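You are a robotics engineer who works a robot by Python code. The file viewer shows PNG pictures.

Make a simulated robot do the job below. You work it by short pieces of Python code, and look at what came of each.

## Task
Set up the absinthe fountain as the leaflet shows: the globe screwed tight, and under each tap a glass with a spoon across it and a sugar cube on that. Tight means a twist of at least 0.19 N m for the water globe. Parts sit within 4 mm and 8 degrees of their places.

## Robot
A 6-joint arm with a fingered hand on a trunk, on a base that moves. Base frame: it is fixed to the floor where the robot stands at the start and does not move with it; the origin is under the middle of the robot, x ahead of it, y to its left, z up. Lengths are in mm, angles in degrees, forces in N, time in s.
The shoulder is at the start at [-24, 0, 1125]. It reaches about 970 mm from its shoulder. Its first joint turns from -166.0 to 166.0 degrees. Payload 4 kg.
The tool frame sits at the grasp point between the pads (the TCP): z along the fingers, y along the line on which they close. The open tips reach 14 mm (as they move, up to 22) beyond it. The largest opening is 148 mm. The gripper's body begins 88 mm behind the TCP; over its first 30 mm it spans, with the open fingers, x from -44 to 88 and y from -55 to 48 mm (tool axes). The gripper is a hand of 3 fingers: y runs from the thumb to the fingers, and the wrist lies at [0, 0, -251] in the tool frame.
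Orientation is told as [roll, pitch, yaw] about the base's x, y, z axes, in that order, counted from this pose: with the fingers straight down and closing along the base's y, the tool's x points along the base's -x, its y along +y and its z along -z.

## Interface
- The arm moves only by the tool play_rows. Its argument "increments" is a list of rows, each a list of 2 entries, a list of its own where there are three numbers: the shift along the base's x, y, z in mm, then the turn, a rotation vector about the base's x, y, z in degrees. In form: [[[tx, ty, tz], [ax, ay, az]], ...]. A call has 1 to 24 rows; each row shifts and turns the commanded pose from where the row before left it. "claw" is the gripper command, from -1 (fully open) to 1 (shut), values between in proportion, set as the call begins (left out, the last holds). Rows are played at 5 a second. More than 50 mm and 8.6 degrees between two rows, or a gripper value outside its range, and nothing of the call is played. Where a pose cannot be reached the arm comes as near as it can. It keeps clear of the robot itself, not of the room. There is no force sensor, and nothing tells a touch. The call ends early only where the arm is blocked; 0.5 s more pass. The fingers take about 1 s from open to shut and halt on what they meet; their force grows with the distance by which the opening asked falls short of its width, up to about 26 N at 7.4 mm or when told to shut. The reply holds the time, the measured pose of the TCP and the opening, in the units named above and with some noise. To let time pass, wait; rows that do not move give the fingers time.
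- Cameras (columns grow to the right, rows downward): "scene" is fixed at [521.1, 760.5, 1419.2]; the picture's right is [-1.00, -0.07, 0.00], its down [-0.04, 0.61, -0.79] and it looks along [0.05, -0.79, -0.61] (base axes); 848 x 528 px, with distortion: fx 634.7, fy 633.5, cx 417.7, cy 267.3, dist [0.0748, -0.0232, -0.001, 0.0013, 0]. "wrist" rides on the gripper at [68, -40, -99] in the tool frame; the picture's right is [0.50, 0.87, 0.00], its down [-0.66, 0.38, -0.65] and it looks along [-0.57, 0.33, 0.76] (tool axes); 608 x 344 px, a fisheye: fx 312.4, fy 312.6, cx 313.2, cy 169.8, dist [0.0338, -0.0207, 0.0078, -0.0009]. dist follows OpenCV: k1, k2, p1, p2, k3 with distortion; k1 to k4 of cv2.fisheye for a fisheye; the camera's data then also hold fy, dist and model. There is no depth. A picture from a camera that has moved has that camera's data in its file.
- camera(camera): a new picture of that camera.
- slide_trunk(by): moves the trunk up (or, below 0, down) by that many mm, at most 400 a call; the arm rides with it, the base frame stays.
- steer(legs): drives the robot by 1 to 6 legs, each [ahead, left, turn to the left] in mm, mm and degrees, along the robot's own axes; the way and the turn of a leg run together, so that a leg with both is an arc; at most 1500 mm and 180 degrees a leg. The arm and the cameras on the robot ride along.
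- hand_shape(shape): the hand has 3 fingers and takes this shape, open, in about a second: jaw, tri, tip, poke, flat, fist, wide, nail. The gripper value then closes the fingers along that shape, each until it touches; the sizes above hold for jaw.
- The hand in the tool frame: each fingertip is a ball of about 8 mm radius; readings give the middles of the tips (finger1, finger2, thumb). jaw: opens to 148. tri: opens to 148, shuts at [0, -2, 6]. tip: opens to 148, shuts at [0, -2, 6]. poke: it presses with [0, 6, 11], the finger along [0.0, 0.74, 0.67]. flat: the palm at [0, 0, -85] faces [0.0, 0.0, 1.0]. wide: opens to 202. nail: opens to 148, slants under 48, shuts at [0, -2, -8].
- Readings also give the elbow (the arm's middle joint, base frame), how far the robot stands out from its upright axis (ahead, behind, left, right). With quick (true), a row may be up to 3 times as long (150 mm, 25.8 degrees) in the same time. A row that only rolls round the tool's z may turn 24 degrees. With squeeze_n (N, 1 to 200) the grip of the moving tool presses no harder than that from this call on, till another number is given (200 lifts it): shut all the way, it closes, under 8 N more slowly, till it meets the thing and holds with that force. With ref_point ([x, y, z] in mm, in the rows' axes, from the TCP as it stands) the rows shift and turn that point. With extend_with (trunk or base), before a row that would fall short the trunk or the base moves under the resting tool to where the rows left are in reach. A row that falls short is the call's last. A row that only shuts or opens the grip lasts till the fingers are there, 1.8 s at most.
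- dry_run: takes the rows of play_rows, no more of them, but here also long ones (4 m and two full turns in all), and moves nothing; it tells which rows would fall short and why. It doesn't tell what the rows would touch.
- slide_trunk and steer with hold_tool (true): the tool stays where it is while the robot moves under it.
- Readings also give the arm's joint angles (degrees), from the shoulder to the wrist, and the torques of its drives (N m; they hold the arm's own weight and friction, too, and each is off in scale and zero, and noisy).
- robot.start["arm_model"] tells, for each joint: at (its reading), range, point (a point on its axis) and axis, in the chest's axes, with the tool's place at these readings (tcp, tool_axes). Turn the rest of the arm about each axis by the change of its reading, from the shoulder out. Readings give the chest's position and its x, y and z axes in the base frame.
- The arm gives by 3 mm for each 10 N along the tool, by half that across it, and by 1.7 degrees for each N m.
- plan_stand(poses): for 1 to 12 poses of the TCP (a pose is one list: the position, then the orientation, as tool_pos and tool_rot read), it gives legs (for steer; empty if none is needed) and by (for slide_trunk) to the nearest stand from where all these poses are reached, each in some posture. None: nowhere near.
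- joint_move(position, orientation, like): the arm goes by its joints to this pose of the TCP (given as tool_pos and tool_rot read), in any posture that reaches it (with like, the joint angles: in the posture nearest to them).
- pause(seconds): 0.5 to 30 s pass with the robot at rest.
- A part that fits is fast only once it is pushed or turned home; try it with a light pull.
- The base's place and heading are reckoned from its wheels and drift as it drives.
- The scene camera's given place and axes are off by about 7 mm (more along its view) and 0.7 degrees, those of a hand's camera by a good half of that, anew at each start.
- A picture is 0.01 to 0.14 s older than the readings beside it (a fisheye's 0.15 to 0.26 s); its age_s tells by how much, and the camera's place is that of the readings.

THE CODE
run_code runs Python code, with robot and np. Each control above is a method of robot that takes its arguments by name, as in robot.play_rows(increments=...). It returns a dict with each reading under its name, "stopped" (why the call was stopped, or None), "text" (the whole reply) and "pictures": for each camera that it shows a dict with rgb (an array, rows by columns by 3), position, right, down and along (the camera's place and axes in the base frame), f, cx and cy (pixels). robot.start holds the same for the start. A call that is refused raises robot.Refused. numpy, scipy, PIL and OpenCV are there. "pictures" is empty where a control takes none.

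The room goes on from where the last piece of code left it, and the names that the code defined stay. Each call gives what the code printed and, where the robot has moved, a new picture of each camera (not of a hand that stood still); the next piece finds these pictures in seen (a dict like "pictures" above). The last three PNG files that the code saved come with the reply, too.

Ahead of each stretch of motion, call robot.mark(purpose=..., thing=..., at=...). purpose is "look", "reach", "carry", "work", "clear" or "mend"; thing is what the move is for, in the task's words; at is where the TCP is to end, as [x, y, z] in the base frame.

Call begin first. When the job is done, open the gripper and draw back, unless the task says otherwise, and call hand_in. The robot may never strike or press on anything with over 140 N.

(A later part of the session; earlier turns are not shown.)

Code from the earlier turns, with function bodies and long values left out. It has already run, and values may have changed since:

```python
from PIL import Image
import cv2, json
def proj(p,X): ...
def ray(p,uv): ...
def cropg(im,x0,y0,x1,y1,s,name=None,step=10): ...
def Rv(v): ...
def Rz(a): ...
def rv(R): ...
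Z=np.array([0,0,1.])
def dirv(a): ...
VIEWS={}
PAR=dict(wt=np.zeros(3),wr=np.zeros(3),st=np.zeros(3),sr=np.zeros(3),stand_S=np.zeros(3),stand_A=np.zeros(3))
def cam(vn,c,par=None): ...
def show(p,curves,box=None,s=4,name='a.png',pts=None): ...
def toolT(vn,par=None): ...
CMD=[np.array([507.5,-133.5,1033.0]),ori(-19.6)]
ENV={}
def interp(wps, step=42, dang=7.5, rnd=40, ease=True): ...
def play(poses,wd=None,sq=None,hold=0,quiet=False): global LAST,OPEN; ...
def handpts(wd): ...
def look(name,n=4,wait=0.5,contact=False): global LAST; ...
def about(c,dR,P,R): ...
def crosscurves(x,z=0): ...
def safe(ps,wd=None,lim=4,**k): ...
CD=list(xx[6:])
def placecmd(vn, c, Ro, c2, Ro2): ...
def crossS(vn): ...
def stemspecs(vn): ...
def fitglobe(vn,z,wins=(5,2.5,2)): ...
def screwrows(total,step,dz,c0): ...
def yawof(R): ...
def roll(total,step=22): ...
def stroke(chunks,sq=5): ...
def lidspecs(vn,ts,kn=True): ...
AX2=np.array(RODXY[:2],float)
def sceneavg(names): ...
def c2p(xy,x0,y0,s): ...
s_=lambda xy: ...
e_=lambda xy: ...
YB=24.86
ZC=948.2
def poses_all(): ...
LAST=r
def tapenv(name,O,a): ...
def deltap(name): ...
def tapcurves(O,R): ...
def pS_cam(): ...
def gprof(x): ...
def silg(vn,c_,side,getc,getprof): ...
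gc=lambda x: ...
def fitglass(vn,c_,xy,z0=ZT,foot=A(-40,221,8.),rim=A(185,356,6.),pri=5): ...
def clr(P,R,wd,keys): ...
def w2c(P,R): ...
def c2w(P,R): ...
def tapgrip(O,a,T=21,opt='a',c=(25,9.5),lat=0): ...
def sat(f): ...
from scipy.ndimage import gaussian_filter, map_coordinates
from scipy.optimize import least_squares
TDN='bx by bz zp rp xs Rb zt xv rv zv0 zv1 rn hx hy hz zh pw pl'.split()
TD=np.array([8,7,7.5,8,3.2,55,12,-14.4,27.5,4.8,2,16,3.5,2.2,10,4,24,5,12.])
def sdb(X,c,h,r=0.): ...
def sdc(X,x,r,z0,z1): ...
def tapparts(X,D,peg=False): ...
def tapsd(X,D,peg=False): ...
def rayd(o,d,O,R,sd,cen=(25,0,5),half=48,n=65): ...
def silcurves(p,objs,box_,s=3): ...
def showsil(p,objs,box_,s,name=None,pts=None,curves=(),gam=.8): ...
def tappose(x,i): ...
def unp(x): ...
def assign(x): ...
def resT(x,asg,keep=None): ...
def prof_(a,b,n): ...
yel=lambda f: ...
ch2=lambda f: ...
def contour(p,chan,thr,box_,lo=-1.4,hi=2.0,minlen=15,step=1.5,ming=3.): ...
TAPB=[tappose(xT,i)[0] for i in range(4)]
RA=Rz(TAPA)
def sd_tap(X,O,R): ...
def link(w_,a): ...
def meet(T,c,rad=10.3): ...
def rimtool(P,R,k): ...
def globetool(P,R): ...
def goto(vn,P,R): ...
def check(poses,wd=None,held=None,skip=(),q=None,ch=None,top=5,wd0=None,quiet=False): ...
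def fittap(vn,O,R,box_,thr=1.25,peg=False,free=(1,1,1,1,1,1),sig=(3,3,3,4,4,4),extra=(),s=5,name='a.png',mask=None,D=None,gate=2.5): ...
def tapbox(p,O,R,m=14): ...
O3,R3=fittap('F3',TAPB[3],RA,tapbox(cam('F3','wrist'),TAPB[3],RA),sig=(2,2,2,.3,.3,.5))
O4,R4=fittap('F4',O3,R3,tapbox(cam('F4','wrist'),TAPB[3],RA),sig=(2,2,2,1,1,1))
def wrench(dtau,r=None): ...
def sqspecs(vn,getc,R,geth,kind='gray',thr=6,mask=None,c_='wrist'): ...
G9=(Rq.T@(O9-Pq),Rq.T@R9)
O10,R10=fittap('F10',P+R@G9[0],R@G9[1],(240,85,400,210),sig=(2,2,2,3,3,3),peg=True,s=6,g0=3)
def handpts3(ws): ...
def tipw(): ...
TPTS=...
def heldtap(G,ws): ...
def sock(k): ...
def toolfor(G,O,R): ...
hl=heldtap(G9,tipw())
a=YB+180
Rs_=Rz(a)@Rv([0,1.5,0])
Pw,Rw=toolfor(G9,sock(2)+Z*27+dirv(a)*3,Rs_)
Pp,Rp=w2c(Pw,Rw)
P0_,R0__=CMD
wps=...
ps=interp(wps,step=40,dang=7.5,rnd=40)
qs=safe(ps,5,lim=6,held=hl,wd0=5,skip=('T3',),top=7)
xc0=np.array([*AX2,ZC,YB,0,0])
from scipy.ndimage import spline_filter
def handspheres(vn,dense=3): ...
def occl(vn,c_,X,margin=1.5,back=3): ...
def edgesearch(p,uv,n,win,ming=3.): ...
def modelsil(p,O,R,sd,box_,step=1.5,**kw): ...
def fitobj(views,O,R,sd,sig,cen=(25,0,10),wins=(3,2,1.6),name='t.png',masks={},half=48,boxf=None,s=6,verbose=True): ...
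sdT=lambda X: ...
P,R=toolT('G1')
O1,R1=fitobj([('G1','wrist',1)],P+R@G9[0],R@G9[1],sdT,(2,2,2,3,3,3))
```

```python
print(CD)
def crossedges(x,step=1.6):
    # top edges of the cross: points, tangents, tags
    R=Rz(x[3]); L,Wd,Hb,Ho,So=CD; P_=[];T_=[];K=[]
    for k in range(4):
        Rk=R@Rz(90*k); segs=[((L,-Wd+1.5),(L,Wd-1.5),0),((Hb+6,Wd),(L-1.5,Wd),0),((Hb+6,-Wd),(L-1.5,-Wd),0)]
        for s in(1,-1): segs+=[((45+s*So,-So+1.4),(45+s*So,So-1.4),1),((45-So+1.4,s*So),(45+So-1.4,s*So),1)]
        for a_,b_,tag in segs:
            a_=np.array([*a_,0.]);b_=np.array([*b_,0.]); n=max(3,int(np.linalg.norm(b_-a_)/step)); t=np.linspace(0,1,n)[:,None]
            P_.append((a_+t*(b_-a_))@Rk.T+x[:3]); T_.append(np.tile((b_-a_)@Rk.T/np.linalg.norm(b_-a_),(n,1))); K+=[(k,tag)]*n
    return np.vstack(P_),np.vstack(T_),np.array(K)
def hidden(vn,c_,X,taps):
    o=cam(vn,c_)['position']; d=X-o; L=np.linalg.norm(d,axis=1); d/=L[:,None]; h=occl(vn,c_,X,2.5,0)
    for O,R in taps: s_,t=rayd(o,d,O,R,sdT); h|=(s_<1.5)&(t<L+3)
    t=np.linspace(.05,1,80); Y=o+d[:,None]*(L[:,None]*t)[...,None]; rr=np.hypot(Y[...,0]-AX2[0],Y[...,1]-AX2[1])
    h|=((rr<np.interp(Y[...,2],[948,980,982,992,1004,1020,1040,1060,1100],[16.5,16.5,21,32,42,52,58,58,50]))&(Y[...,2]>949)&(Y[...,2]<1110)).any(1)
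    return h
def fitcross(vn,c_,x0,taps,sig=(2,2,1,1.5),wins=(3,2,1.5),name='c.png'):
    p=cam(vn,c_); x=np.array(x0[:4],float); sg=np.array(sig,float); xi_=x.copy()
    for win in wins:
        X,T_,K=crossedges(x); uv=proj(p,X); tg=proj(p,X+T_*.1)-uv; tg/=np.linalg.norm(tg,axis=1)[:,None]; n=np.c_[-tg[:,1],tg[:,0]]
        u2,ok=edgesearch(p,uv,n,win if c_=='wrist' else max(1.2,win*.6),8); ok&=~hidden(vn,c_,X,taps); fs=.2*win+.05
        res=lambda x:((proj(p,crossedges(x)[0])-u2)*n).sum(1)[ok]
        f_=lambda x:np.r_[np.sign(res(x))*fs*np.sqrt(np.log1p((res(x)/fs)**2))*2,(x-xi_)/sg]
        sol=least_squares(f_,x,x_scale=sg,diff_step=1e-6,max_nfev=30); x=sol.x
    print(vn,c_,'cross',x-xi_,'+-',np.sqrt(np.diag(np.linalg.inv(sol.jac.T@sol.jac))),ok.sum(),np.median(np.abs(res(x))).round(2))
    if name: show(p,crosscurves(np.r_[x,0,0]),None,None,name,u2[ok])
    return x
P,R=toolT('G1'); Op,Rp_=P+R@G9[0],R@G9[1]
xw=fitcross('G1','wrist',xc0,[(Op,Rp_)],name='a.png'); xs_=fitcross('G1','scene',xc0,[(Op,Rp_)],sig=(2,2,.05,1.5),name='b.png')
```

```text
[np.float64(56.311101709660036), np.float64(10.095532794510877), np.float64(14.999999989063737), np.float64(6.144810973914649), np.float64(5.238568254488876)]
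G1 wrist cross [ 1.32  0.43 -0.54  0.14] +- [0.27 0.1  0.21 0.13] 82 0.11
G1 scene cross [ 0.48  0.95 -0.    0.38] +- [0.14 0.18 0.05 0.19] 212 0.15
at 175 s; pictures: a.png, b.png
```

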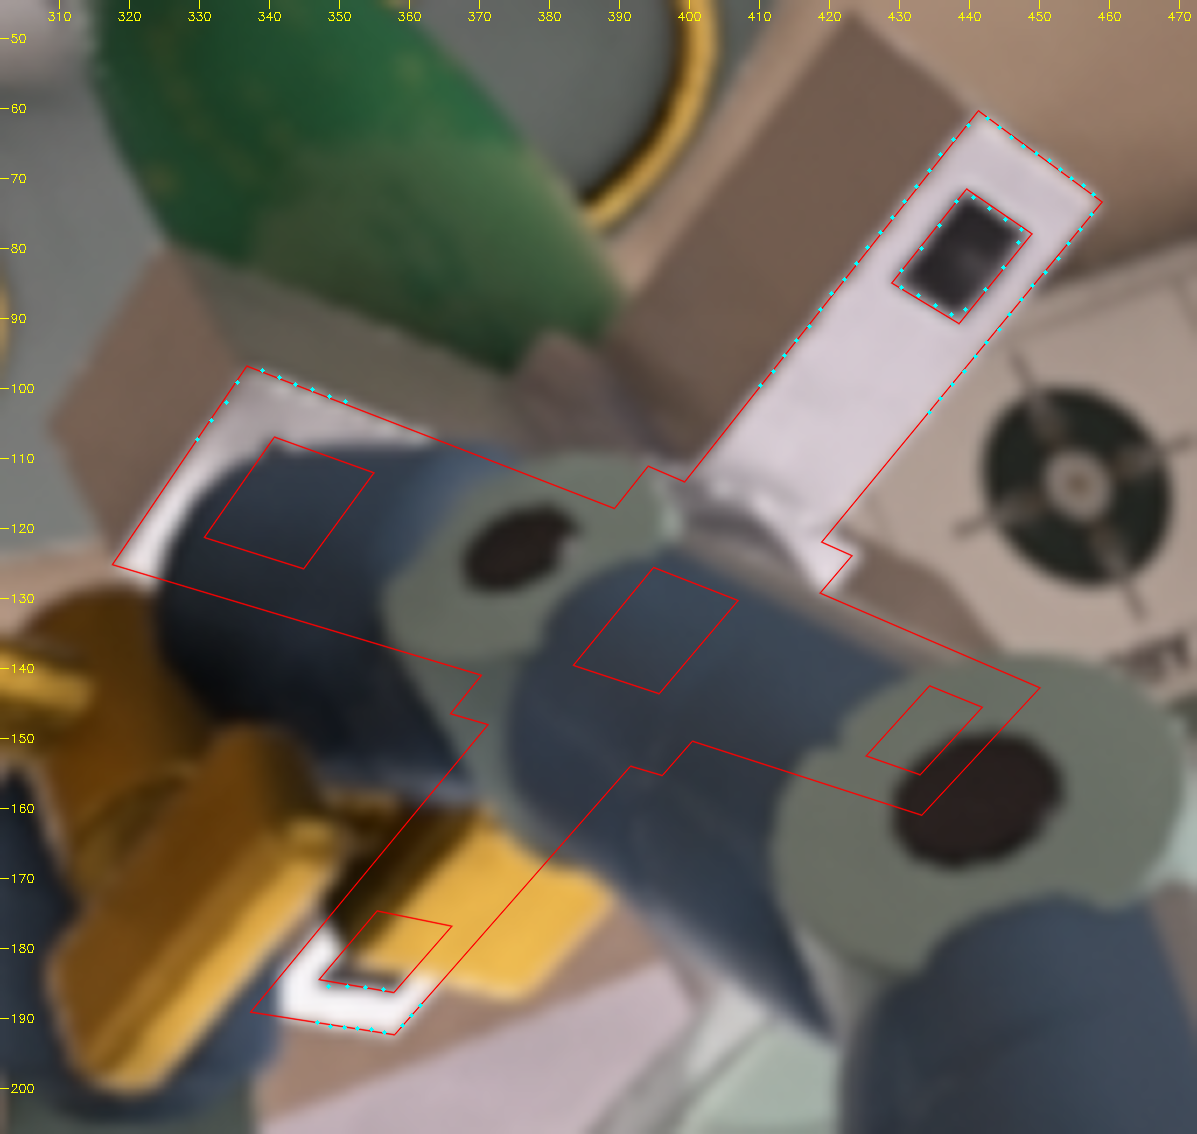

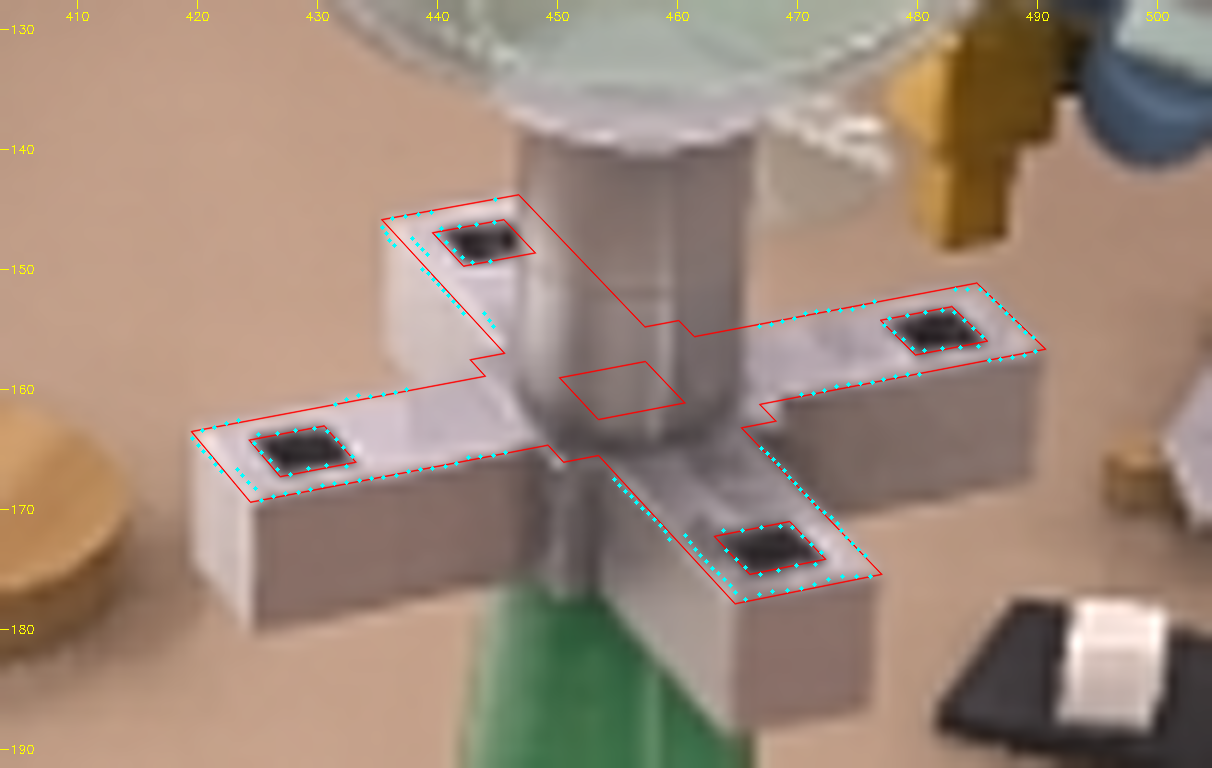

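```python
_cam=cam
def cam(vn,c,par=None):
    p=_cam(vn,c,par)
    if c=='scene' and 'soff' in VIEWS[vn]: p['position']=p['position']+VIEWS[vn]['soff']
    return p
YC=25.1; xc0=np.array([*AX2,ZC,YC,0,0]); SOFF=-(xs_[:3]-xc0[:3])
def sock(k): return np.array([*AX2,ZC])+dirv(YC+90*k)*45
def regcross(vn,k,taps,sig=(2,2,.7,.2),name='c.png'):
    VIEWS[vn]['soff']=SOFF; x=fitcross(vn,'wrist',xc0,taps,sig=sig,name=name); d=x[:3]+dirv(x[3]+90*k)*45-sock(k); PAR['e_'+vn][:3]-=d; return d
print(regcross('G1',2,[(Op,Rp_)]))
a=YC+180; P,R=toolT('G1'); Op,Rp_=P+R@G9[0],R@G9[1]
print('prior',rv(Rz(a).T@Rp_),(Op-sock(2))@Rz(a))
O1,R1=fitobj([('G1','wrist',.7)],Op,Rp_,sdT,(.3,.3,.35,2,2,2),cen=(24,0,10),name=None)
print('wrist',(P+R[:,2]*6-O1)@R1,rv(Rz(a).T@R1),(O1-sock(2))@Rz(a),(O1+R1@[0,0,-13]-sock(2))@Rz(a))
def notglobe(vn): 
    return lambda uv,X:~hidden_globe(cam(vn,'scene')['position'],X)
def hidden_globe(o,X):
    d=X-o; t=np.linspace(.7,1,80); Y=o+d[:,None]*t[None,:,None]; rr=np.hypot(Y[...,0]-AX2[0],Y[...,1]-AX2[1])
    return ((rr<np.interp(Y[...,2],[948,980,982,992,1004,1020,1040,1060,1100],[16.5,16.5,21,32,42,52,58,58,50]))&(Y[...,2]>949)&(Y[...,2]<1110)).any(1)
O1,R1=fitobj([('G1','wrist',.7),('G1','scene',1.2)],Op,Rp_,sdT,(.4,.4,.45,2,2,2),cen=(24,0,10),masks={('G1','scene'):notglobe('G1')})
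print('both',(P+R[:,2]*6-O1)@R1,rv(Rz(a).T@R1),(O1-sock(2))@Rz(a),(O1+R1@[0,0,-13]-sock(2))@Rz(a))
```

```text
G1 wrist cross [ 1.33  0.44 -0.53 -0.07] +- [0.25 0.1  0.21 0.11] 82 0.1
[ 1.31  0.48 -0.53]
prior [-0.02  1.74 -0.17] [ 3.66 -1.29 28.9 ]
dx [-0.4   0.11  0.29 -0.91  0.9   0.45] +- [0.15 0.14 0.16 0.41 0.19 0.25] n [124] med [0.16]
wrist [27.89 -0.12  7.97] [-0.92  2.64  0.28] [ 3.13 -1.52 29.59] [ 2.53 -1.73 16.6 ]
dx [-0.76  0.42 -0.12 -0.61  0.89  0.28] +- [0.1  0.1  0.12 0.38 0.19 0.23] n [122, 33] med [0.19, 0.23]
both [28.25 -0.43  8.37] [-0.62  2.63  0.11] [ 2.76 -1.08 29.19] [ 2.16 -1.23 16.21]
at 175 s; pictures: c.png, t.png
```

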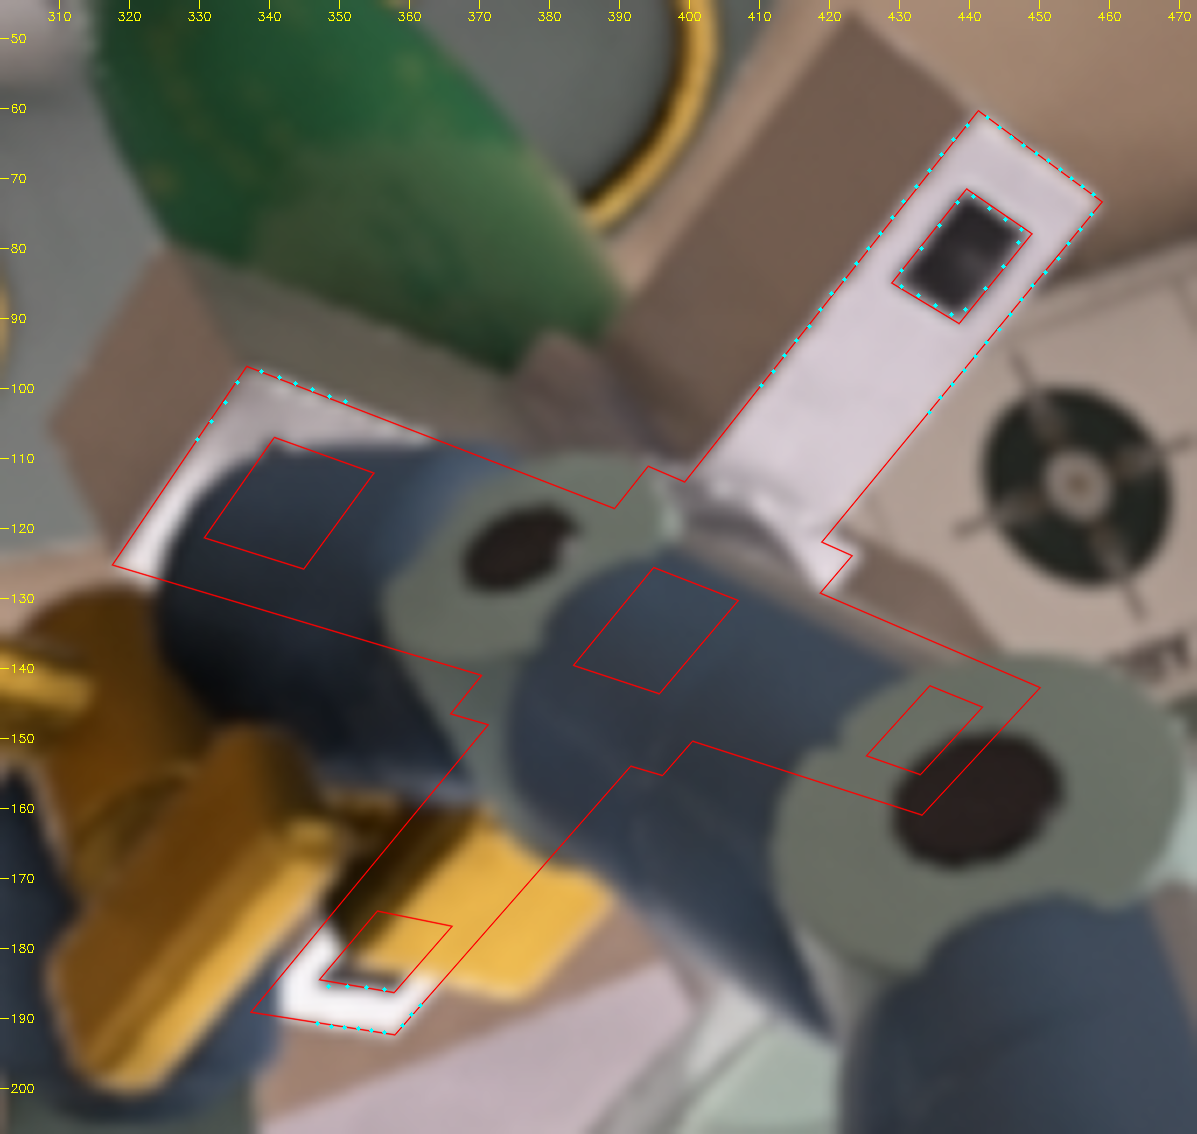

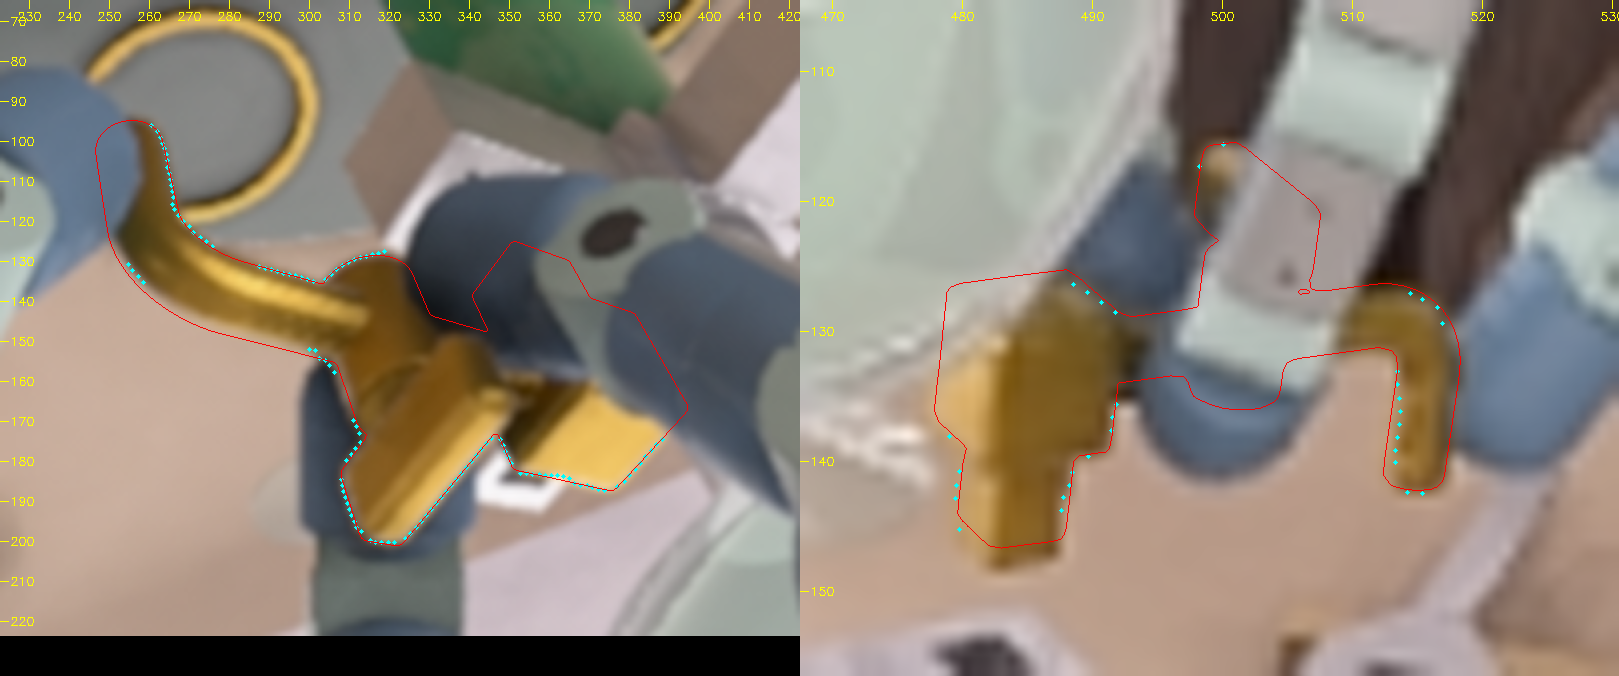

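```python
TD[18]=14.5; TD[4]=3.4
sets=[('F2','wrist',TAPB[3],RA,False,0),('F3','wrist',O3,RA,False,1),('F7','wrist',O4,RA,False,2),('F10','wrist',O10,R10,True,3),('F10','scene',O10,R10,True,3),('G1','wrist',O1,R1,True,4),('G1','scene',O1,R1,True,4),('F1s','scene',TAPB[3],RA,False,5),('F1s','scene',TAPB[2],RA,False,6),('F1s','scene',TAPB[1],RA,False,7)]
NP=8; cen=np.array([24,0,10.])
sgp=np.array([[2,2,2,.3,.3,.4]]*3+[[.6,.6,.6,2,2,2]]*2+[[2,2,1,.3,.3,.4]]*3).ravel()
sgd=np.array([.5,.5,.6,.7,.4,1,1.5,1,.8,.5,.8,1,.5,.5,.6,.6,.8,.3,1.5]); sgx=np.r_[sgd,sgp,[.35]*len(sets),[1,1,1]]
TD0=TD.copy()
def unp2(x,j):
    vn,c_,O,R,peg,ip=sets[j]; xp=x[19+6*ip:25+6*ip]; R2=R@Rv(xp[3:]); O2=O+R@(xp[:3]+cen)-R2@cen
    if (vn,c_)==('F10','scene'): O2=O2+x[-3:]
    D=TD0+x[:19]; return O2,R2,(lambda X:tapsd(X,D,peg)),x[19+6*NP+j]
x=np.zeros(len(sgx)); cams_=[cam(s_[0],s_[1]) for s_ in sets]
for win in (2.6,1.8):
    dat=[]
    for j,(vn,c_,*_) in enumerate(sets):
        p=cams_[j]; O2,R2,sd,b=unp2(x,j); bx_=tapbox(p,O2,R2,10); uv,n=modelsil(p,O2,R2,sd,bx_,2 if c_=='wrist' else 1); d=ray(p,uv); X=p['position']+d*rayd(p['position'],d,O2,R2,sd)[1][:,None]
        u2,ok=edgesearch(p,uv,n,win if c_=='wrist' else 1.5)
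        if vn!='F1s': ok&=~occl(vn,c_,X)
        if (vn,c_)==('G1','scene'): ok&=~hidden_globe(p['position'],X)
        if not sets[j][4]: ok&=((X-O2)@R2)[:,2]>.5+0*X[:,0] if False else ok
        dat.append((u2[ok],ray(p,u2[ok]),bx_))
    def rj(x,j):
        p=cams_[j]; O2,R2,sd,b=unp2(x,j); s_,t=rayd(p['position'],dat[j][1],O2,R2,sd,n=41); r_=s_/t*p['f']-b; return np.sign(r_)*.5*np.sqrt(np.log1p((r_/.5)**2))*1.5
    f_=lambda x:np.concatenate([rj(x,j) for j in range(len(sets))]+[x/sgx])
    def jac(x):
        J=[]
        for j in range(len(sets)):
            r0=rj(x,j); Jj=np.zeros((len(r0),len(x))); ip=sets[j][5]
            for i in list(range(19))+list(range(19+6*ip,25+6*ip))+[19+6*NP+j]+([len(x)-3,len(x)-2,len(x)-1] if j==4 else []):
                e=np.zeros(len(x)); e[i]=sgx[i]*.03; Jj[:,i]=(rj(x+e,j)-r0)/e[i]
            J.append(Jj)
        return np.vstack(J+[np.diag(1/sgx)])
    sol=least_squares(f_,x,jac=jac,max_nfev=10,x_scale=sgx); x=sol.x; print(sol.cost)
print(dict(zip(TDN,(TD0+x[:19]).round(2).tolist()))); print('bias',x[19+6*NP:-3],'off',x[-3:]); print(x[19:19+6*NP].reshape(NP,6))
O1b,R1b=unp2(x,5)[:2]; print(rv(Rz(a).T@R1b),(O1b-sock(2))@Rz(a),(O1b+R1b@[0,0,-14]-sock(2))@Rz(a))
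ims=[showsil(cams_[j],[(*unp2(x,j)[:3],{})],dat[j][2],4 if sets[j][1]=='wrist' else 10,None,dat[j][0]) for j in (2,3,5,6,4,7)]
H=max(i.shape[0] for i in ims); W_=max(i.shape[1] for i in ims); ims=[np.pad(i,((0,H-i.shape[0]),(0,W_-i.shape[1]),(0,0))) for i in ims]
Image.fromarray(np.vstack([np.hstack(ims[:3]),np.hstack(ims[3:])])).save('a.png'); xref=x.copy()
```

```text
164.90964441949322
125.71896879308298
{'bx': 8.43, 'by': 7.67, 'bz': 8.6, 'zp': 9.36, 'rp': 3.6, 'xs': 55.01, 'Rb': 9.25, 'zt': -13.11, 'xv': 28.09, 'rv': 5.87, 'zv0': 2.48, 'zv1': 19.22, 'rn': 3.72, 'hx': 2.65, 'hy': 10.82, 'hz': 4.76, 'zh': 24.56, 'pw': 4.96, 'pl': 14.76}
bias [ 0.02 -0.07  0.02 -0.02 -0.24 -0.14 -0.11 -0.12 -0.12 -0.17] off [0.64 0.   0.01]
[[-0.1   0.28 -0.75  0.09 -0.1   0.05]
 [ 0.08  0.11  0.01  0.09 -0.28  0.31]
 [-0.39  0.27 -0.84 -0.18 -0.11  0.01]
 [-0.21  0.28 -0.3  -0.4   0.18  0.09]
 [ 0.08 -0.16  0.05 -0.26  0.26 -0.36]
 [ 0.41  0.21 -0.06  0.02  0.   -0.21]
 [ 0.45  0.22 -0.26 -0.01 -0.03 -0.02]
 [ 0.44  0.06 -0.16  0.    0.08 -0.22]]
[-0.89  2.89 -0.24] [ 2.8  -1.14 29.35] [ 2.09 -1.35 15.37]
at 175 s; pictures: none, as the robot has not moved
```

```python
TD[:]=TD0+xref[:19]; PEG=np.array([0,0,-14.7])
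def tapto(vn,O,R,k,h,pitch=2.3,off=(0,0)):
    R2=Rz(YC+90*k)@Rv([0,pitch,0]); return placecmd(vn,O+R@PEG,R,sock(k)+Rz(YC+90*k)@[off[0],off[1],h],R2)
def report(vn,O,R,k):
    P,Rt=toolT(vn); Ra=Rz(YC+90*k); print('grip',(P+Rt[:,2]*6-O)@R,'lean',np.degrees(np.arccos(-Rt[2,2])).round(1),'rot',rv(Ra.T@R),'peg tip',(O+R@PEG-sock(k))@Ra,'origin',(O-sock(k))@Ra)
def measure(vn,k,G,scene=True,sig=(.4,.4,.45,1.5,1.5,1.5),ctaps=()):
    P,R=toolT(vn); regcross(vn,k,[(P+R@G[0],R@G[1])]+list(ctaps)); P,R=toolT(vn)
    O_,R_=fitobj([(vn,'wrist',.7)]+([(vn,'scene',1.2)] if scene else []),P+R@G[0],R@G[1],sdT,sig,cen=(24,0,10),wins=(2.6,2,1.7),masks={(vn,'scene'):lambda uv,X:~hidden_globe(cam(vn,'scene')['position'],X)&(X[:,2]>ZC+.8)})
    report(vn,O_,R_,k); return O_,R_,(R.T@(O_-P),R.T@R_)
P,R=toolT('G1'); G1=(R.T@(O1b-P),R.T@R1b)
P1,R1_=tapto('G1',O1b,R1b,2,1.8); P0_,R0__=CMD; print(P1-P0_)
ps=[(P0_+(P1-P0_)*[.8,.8,.45],R1_),(P0_+(P1-P0_)*[1,1,.85],R1_),(P1,R1_)]
r=play(ps)
v=look('G2',n=8); tq0=np.array(LAST['joint torques'])
O2,R2,G2=measure('G2',2,G1)
cropg(v['scene']['rgb'],470,50,570,170,8,'b.png')
```

```text
[  2.57   0.03 -12.55]
t 176.3 pos [451.8, -171.5, 975.7] err [3.15 1.63 1.16] [ 0.23 -0.47 -0.21] w 33.1 q [10.7, 8.6, 0.0, 128.3, 33.3, 30.2, -83.4] 
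   tq [0.35, -13.03, -0.22, -6.29, 0.31, -0.04, -0.1] tips [[9.0, 6.8, 6.0], [-9.0, 7.5, 5.8], [-0.3, -36.5, 4.7]]
G2 P [ 450.97 -172.02  976.25] read-Pm [ 0.55 -0.15 -0.63] Pm-cmd-b [0.6  1.88 0.58] rot-cmd [ 0.11 -0.48 -0.3 ] w 33.1
G2 wrist cross [ 1.26  1.05 -0.33 -0.1 ] +- [0.24 0.09 0.17 0.09] 89 0.1
dx [-0.93  0.06 -0.02 -1.   -1.52 -0.07] +- [0.08 0.09 0.1  0.38 0.18 0.22] n [150, 47] med [0.34, 0.18]
grip [29.07 -0.27  8.22] lean 17.5 rot [-0.87  1.01 -0.42] peg tip [-0.48  0.46  0.26] origin [-0.21  0.68 14.95]
at 177 s; pictures: scene, wrist, c.png, t.png, b.png
```

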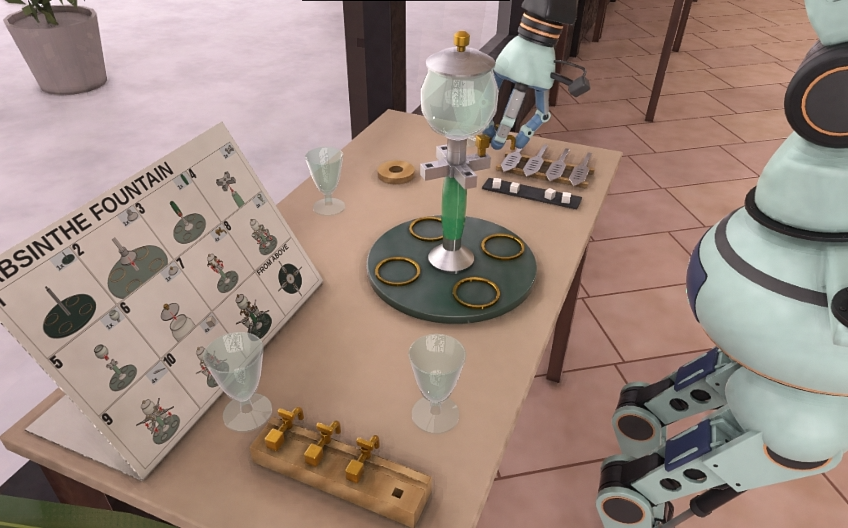

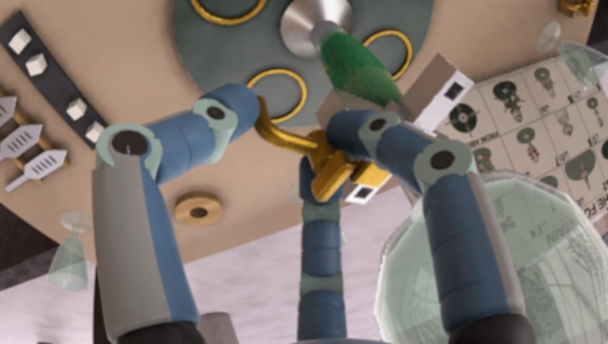

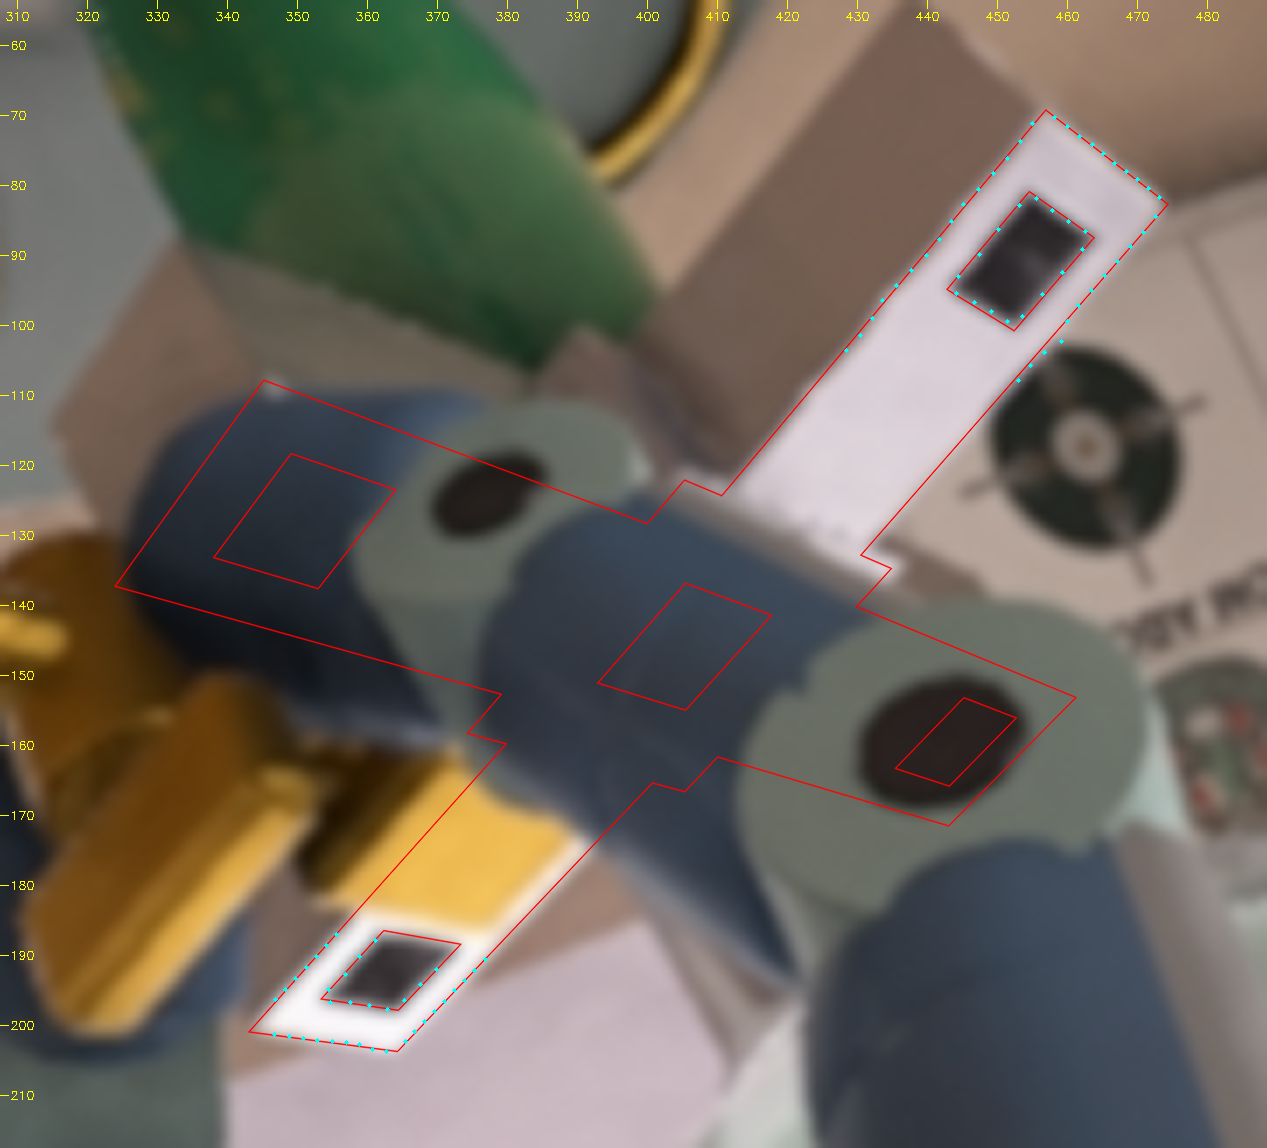

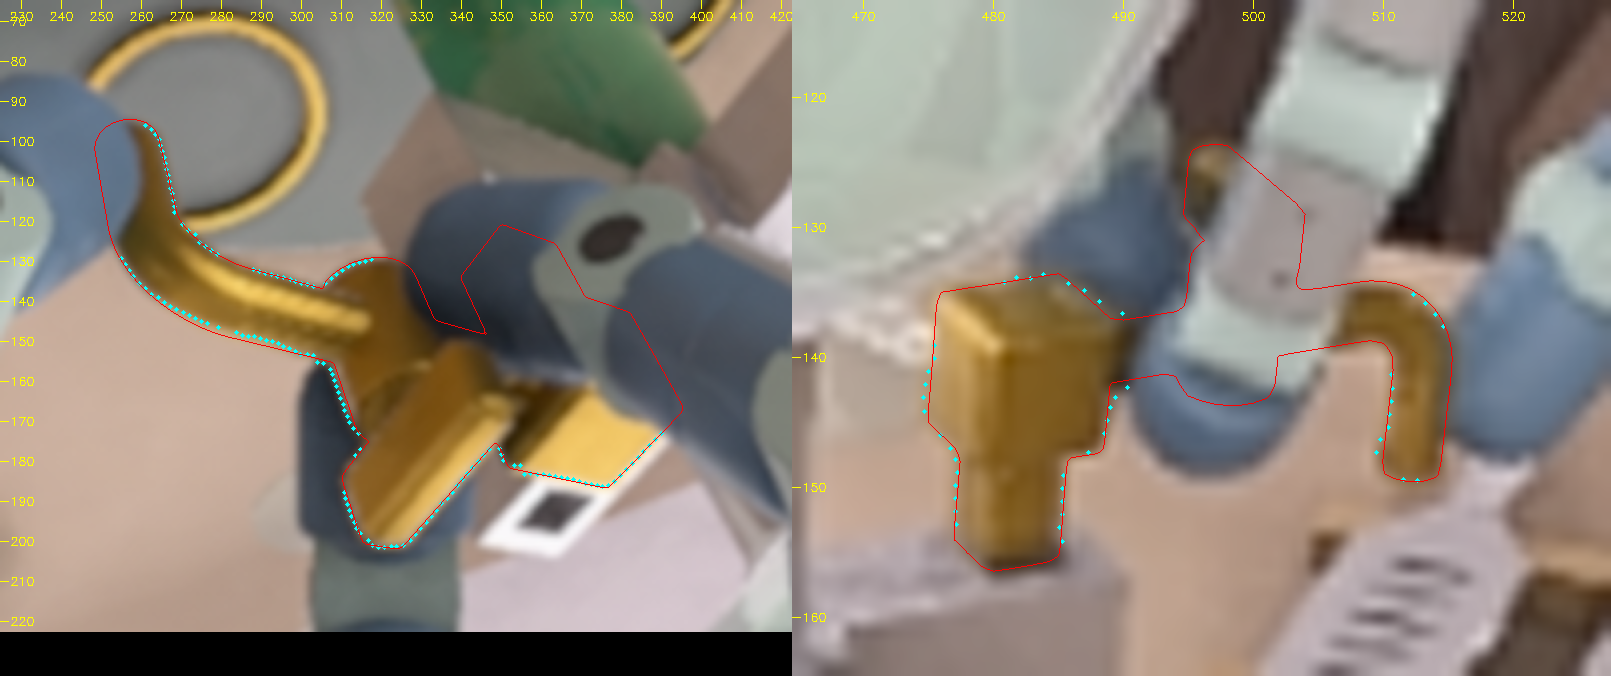

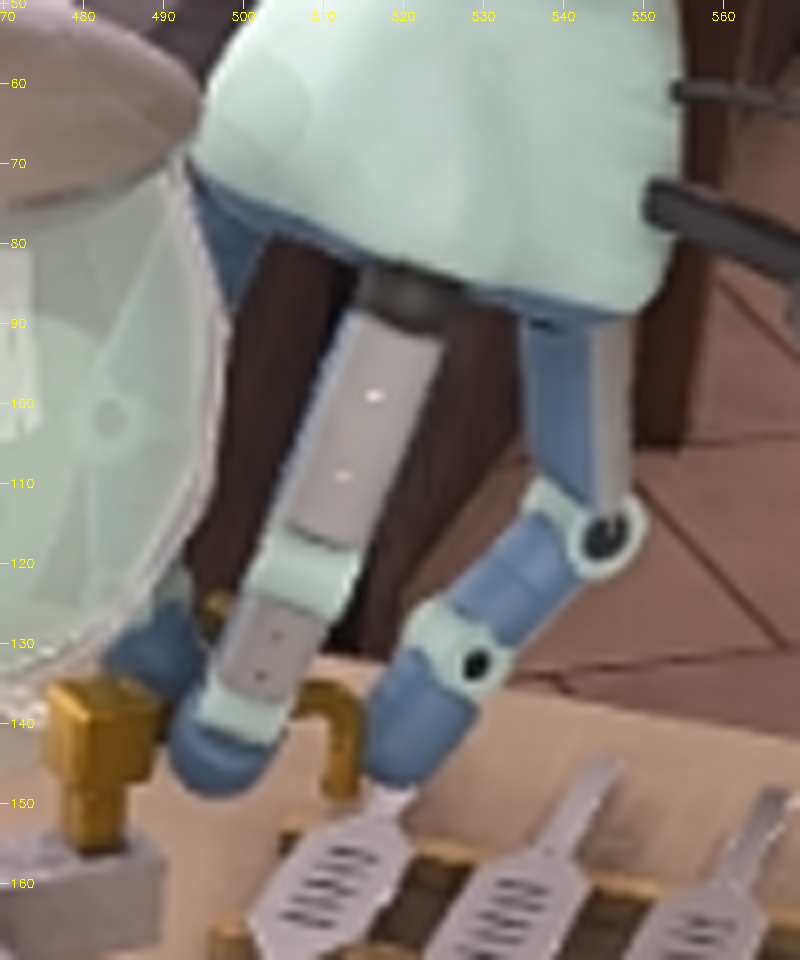

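```python
Ra=Rz(YC+180); P0_,R0__=CMD; d=Ra@[.4,-.35,0]
def force(tq0,Ra): w_=wrench(np.array(LAST['joint torques'])-tq0); return w_[:3]@Ra
r=play([(P0_+d-Z*z,R0__) for z in (0,2,4)])
v=look('G3',n=6,wait=0,contact=True); print('force',force(tq0,Ra))
O2,R2,G3=measure('G3',2,G2)
```

```text
t 177.6 pos [450.5, -172.5, 972.8] err [2.36 0.49 2.26] [ 0.18 -0.38 -0.21] w 33.1 q [10.8, 9.0, 0.0, 128.6, 33.9, 29.7, -84.2] 
   tq [-0.06, -12.38, -0.16, -6.27, 0.27, 0.0, -0.11] tips [[9.0, 6.8, 6.0], [-9.0, 7.5, 5.8], [-0.2, -36.3, 5.0]]
G3 P [ 450.28 -172.7   972.89] read-Pm [ 0.22  0.2  -0.09] Pm-cmd-b [0.23 0.49 1.05] rot-cmd [ 0.16 -0.37 -0.28] w 33.1
force [-0.44 -0.16 -1.33]
G3 wrist cross [ 1.42  0.29 -1.27 -0.13] +- [0.24 0.09 0.17 0.09] 104 0.2
dx [-0.1   0.05 -0.05 -0.35 -0.07  0.1 ] +- [0.09 0.1  0.1  0.38 0.2  0.24] n [147, 46] med [0.31, 0.24]
grip [29.17 -0.31  8.26] lean 17.4 rot [-1.32  0.87 -0.29] peg tip [ 0.23 -0.17 -2.29] origin [ 0.45  0.17 12.41]
at 178 s; pictures: scene, wrist, c.png, t.png
```

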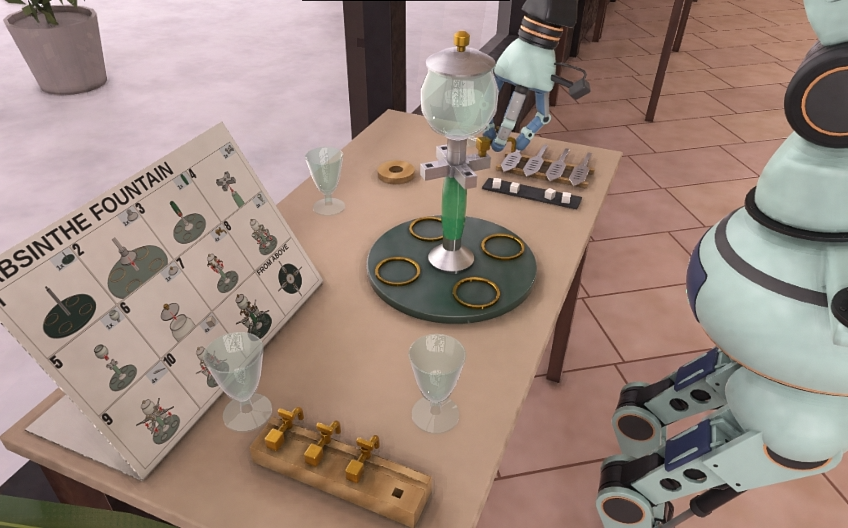

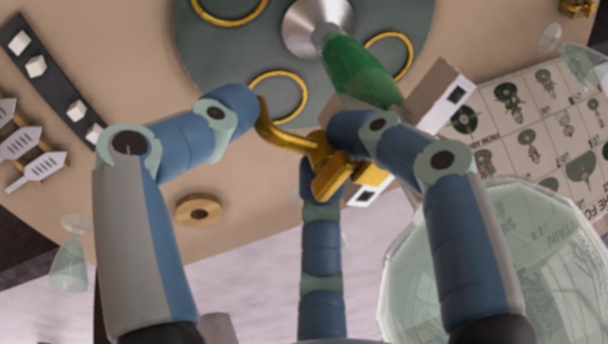

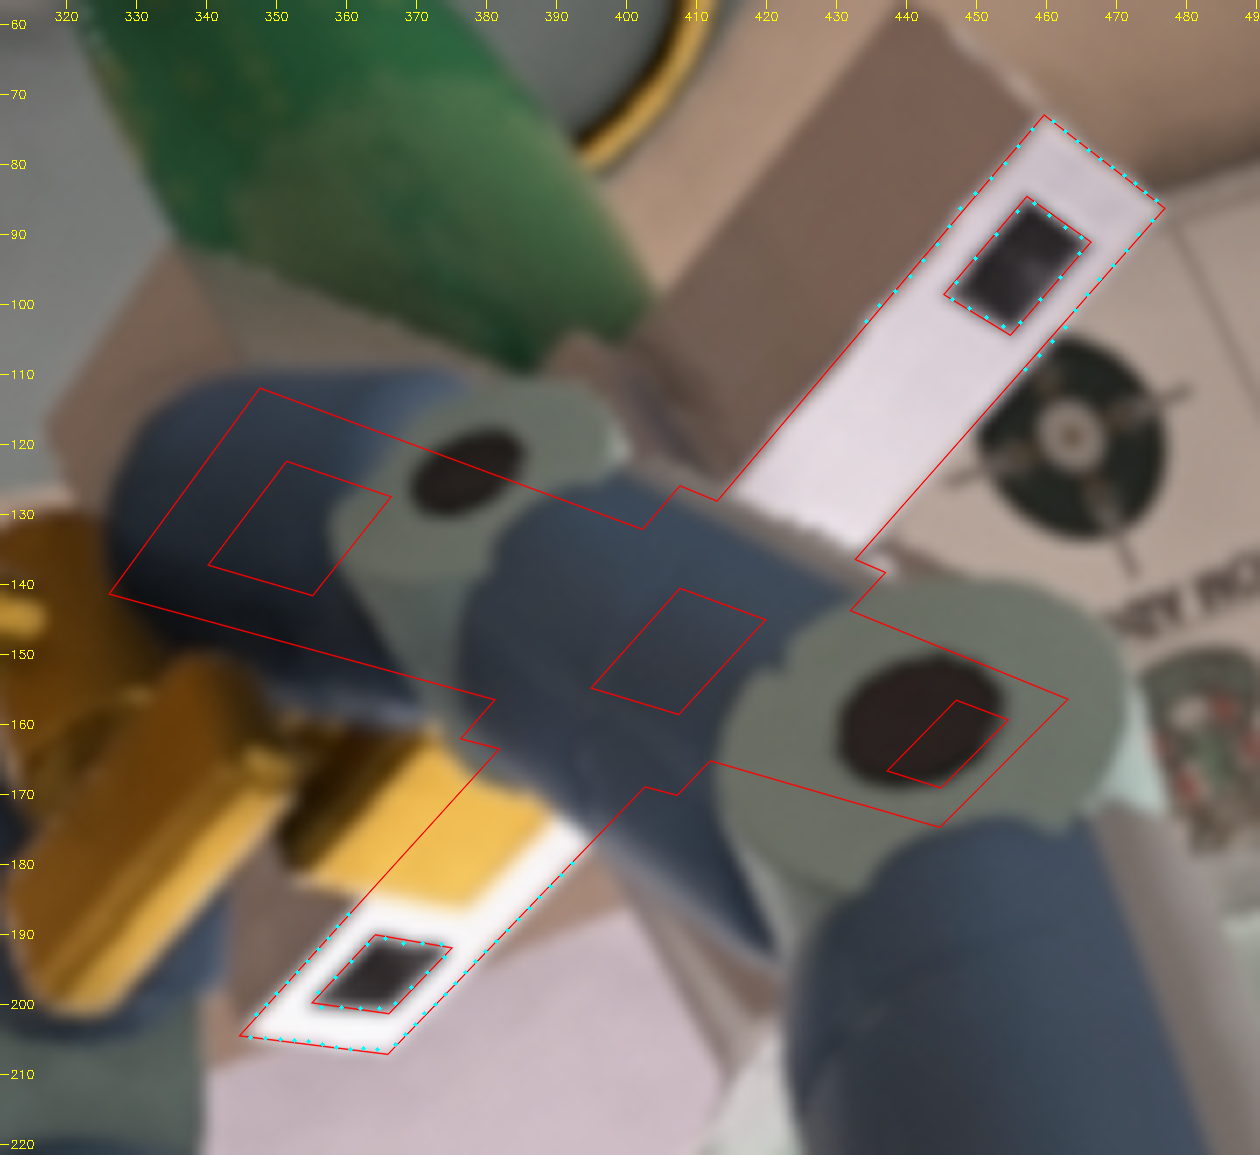

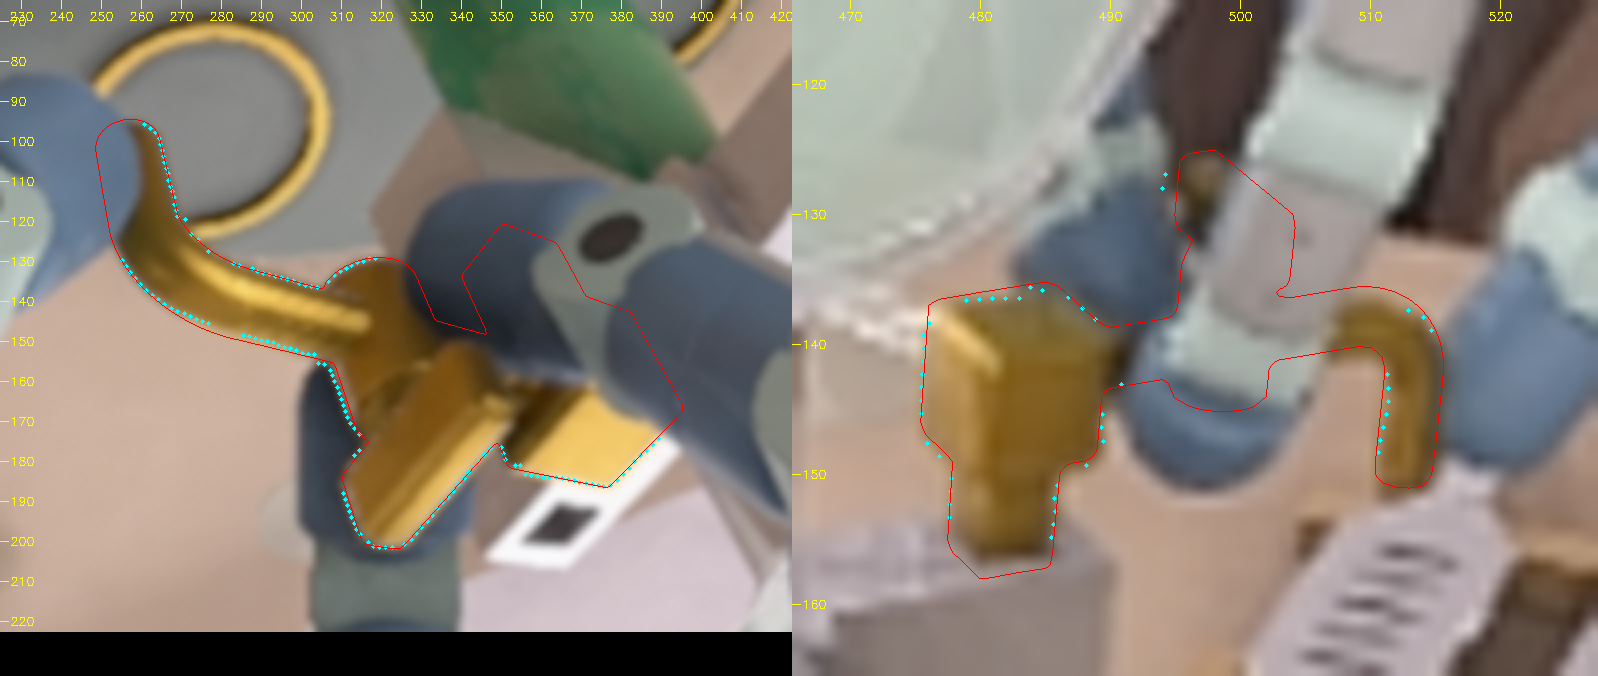

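```python
P0_,R0__=CMD; P,R=toolT('G3'); cpt=P0_+(O2+R2@[0,0,-8]-P)
ps=[]
for z,t_ in [(2.5,.3),(5,.6),(7.5,.9),(9.5,1.0)]:
    Pq,Rq=about(cpt,Rv(Ra@[t_*.6,t_,0]),P0_,R0__); ps.append((Pq-Z*z,Rq))
r=play(ps)
v=look('G4',n=6,wait=0,contact=True); print('force',force(tq0,Ra))
O2,R2,G4=measure('G4',2,G3)
cropg(v['scene']['rgb'],470,50,570,170,8,'b.png')
```

```text
t 178.8 pos [450.1, -172.6, 961.9] err [2.39 0.34 1.41] [ 0.24 -0.25 -0.11] w 33.2 q [11.2, 10.1, 0.0, 129.6, 38.1, 27.8, -89.2] 
   tq [-0.52, -13.03, -0.63, -6.23, 0.29, -0.07, -0.05] tips [[9.0, 6.8, 6.0], [-9.0, 7.5, 5.8], [-0.2, -36.3, 5.0]]
G4 P [ 450.11 -173.51  962.22] read-Pm [-0.01  0.91 -0.32] Pm-cmd-b [ 0.5  -0.36  0.42] rot-cmd [ 0.26 -0.28 -0.18] w 33.2
force [-0.55 -0.9  -0.32]
G4 wrist cross [ 1.72  0.13 -1.06  0.79] +- [0.25 0.09 0.16 0.1 ] 100 0.2
dx [-0.32  0.44  0.14  0.66  0.5  -0.48] +- [0.1  0.11 0.11 0.37 0.19 0.24] n [151, 30] med [0.28, 0.09]
grip [29.51 -0.73  8.18] lean 18.3 rot [-0.19  2.33 -0.67] peg tip [ -0.06   0.61 -12.28] origin [0.54 0.66 2.4 ]
at 179 s; pictures: scene, wrist, c.png, t.png, b.png
```

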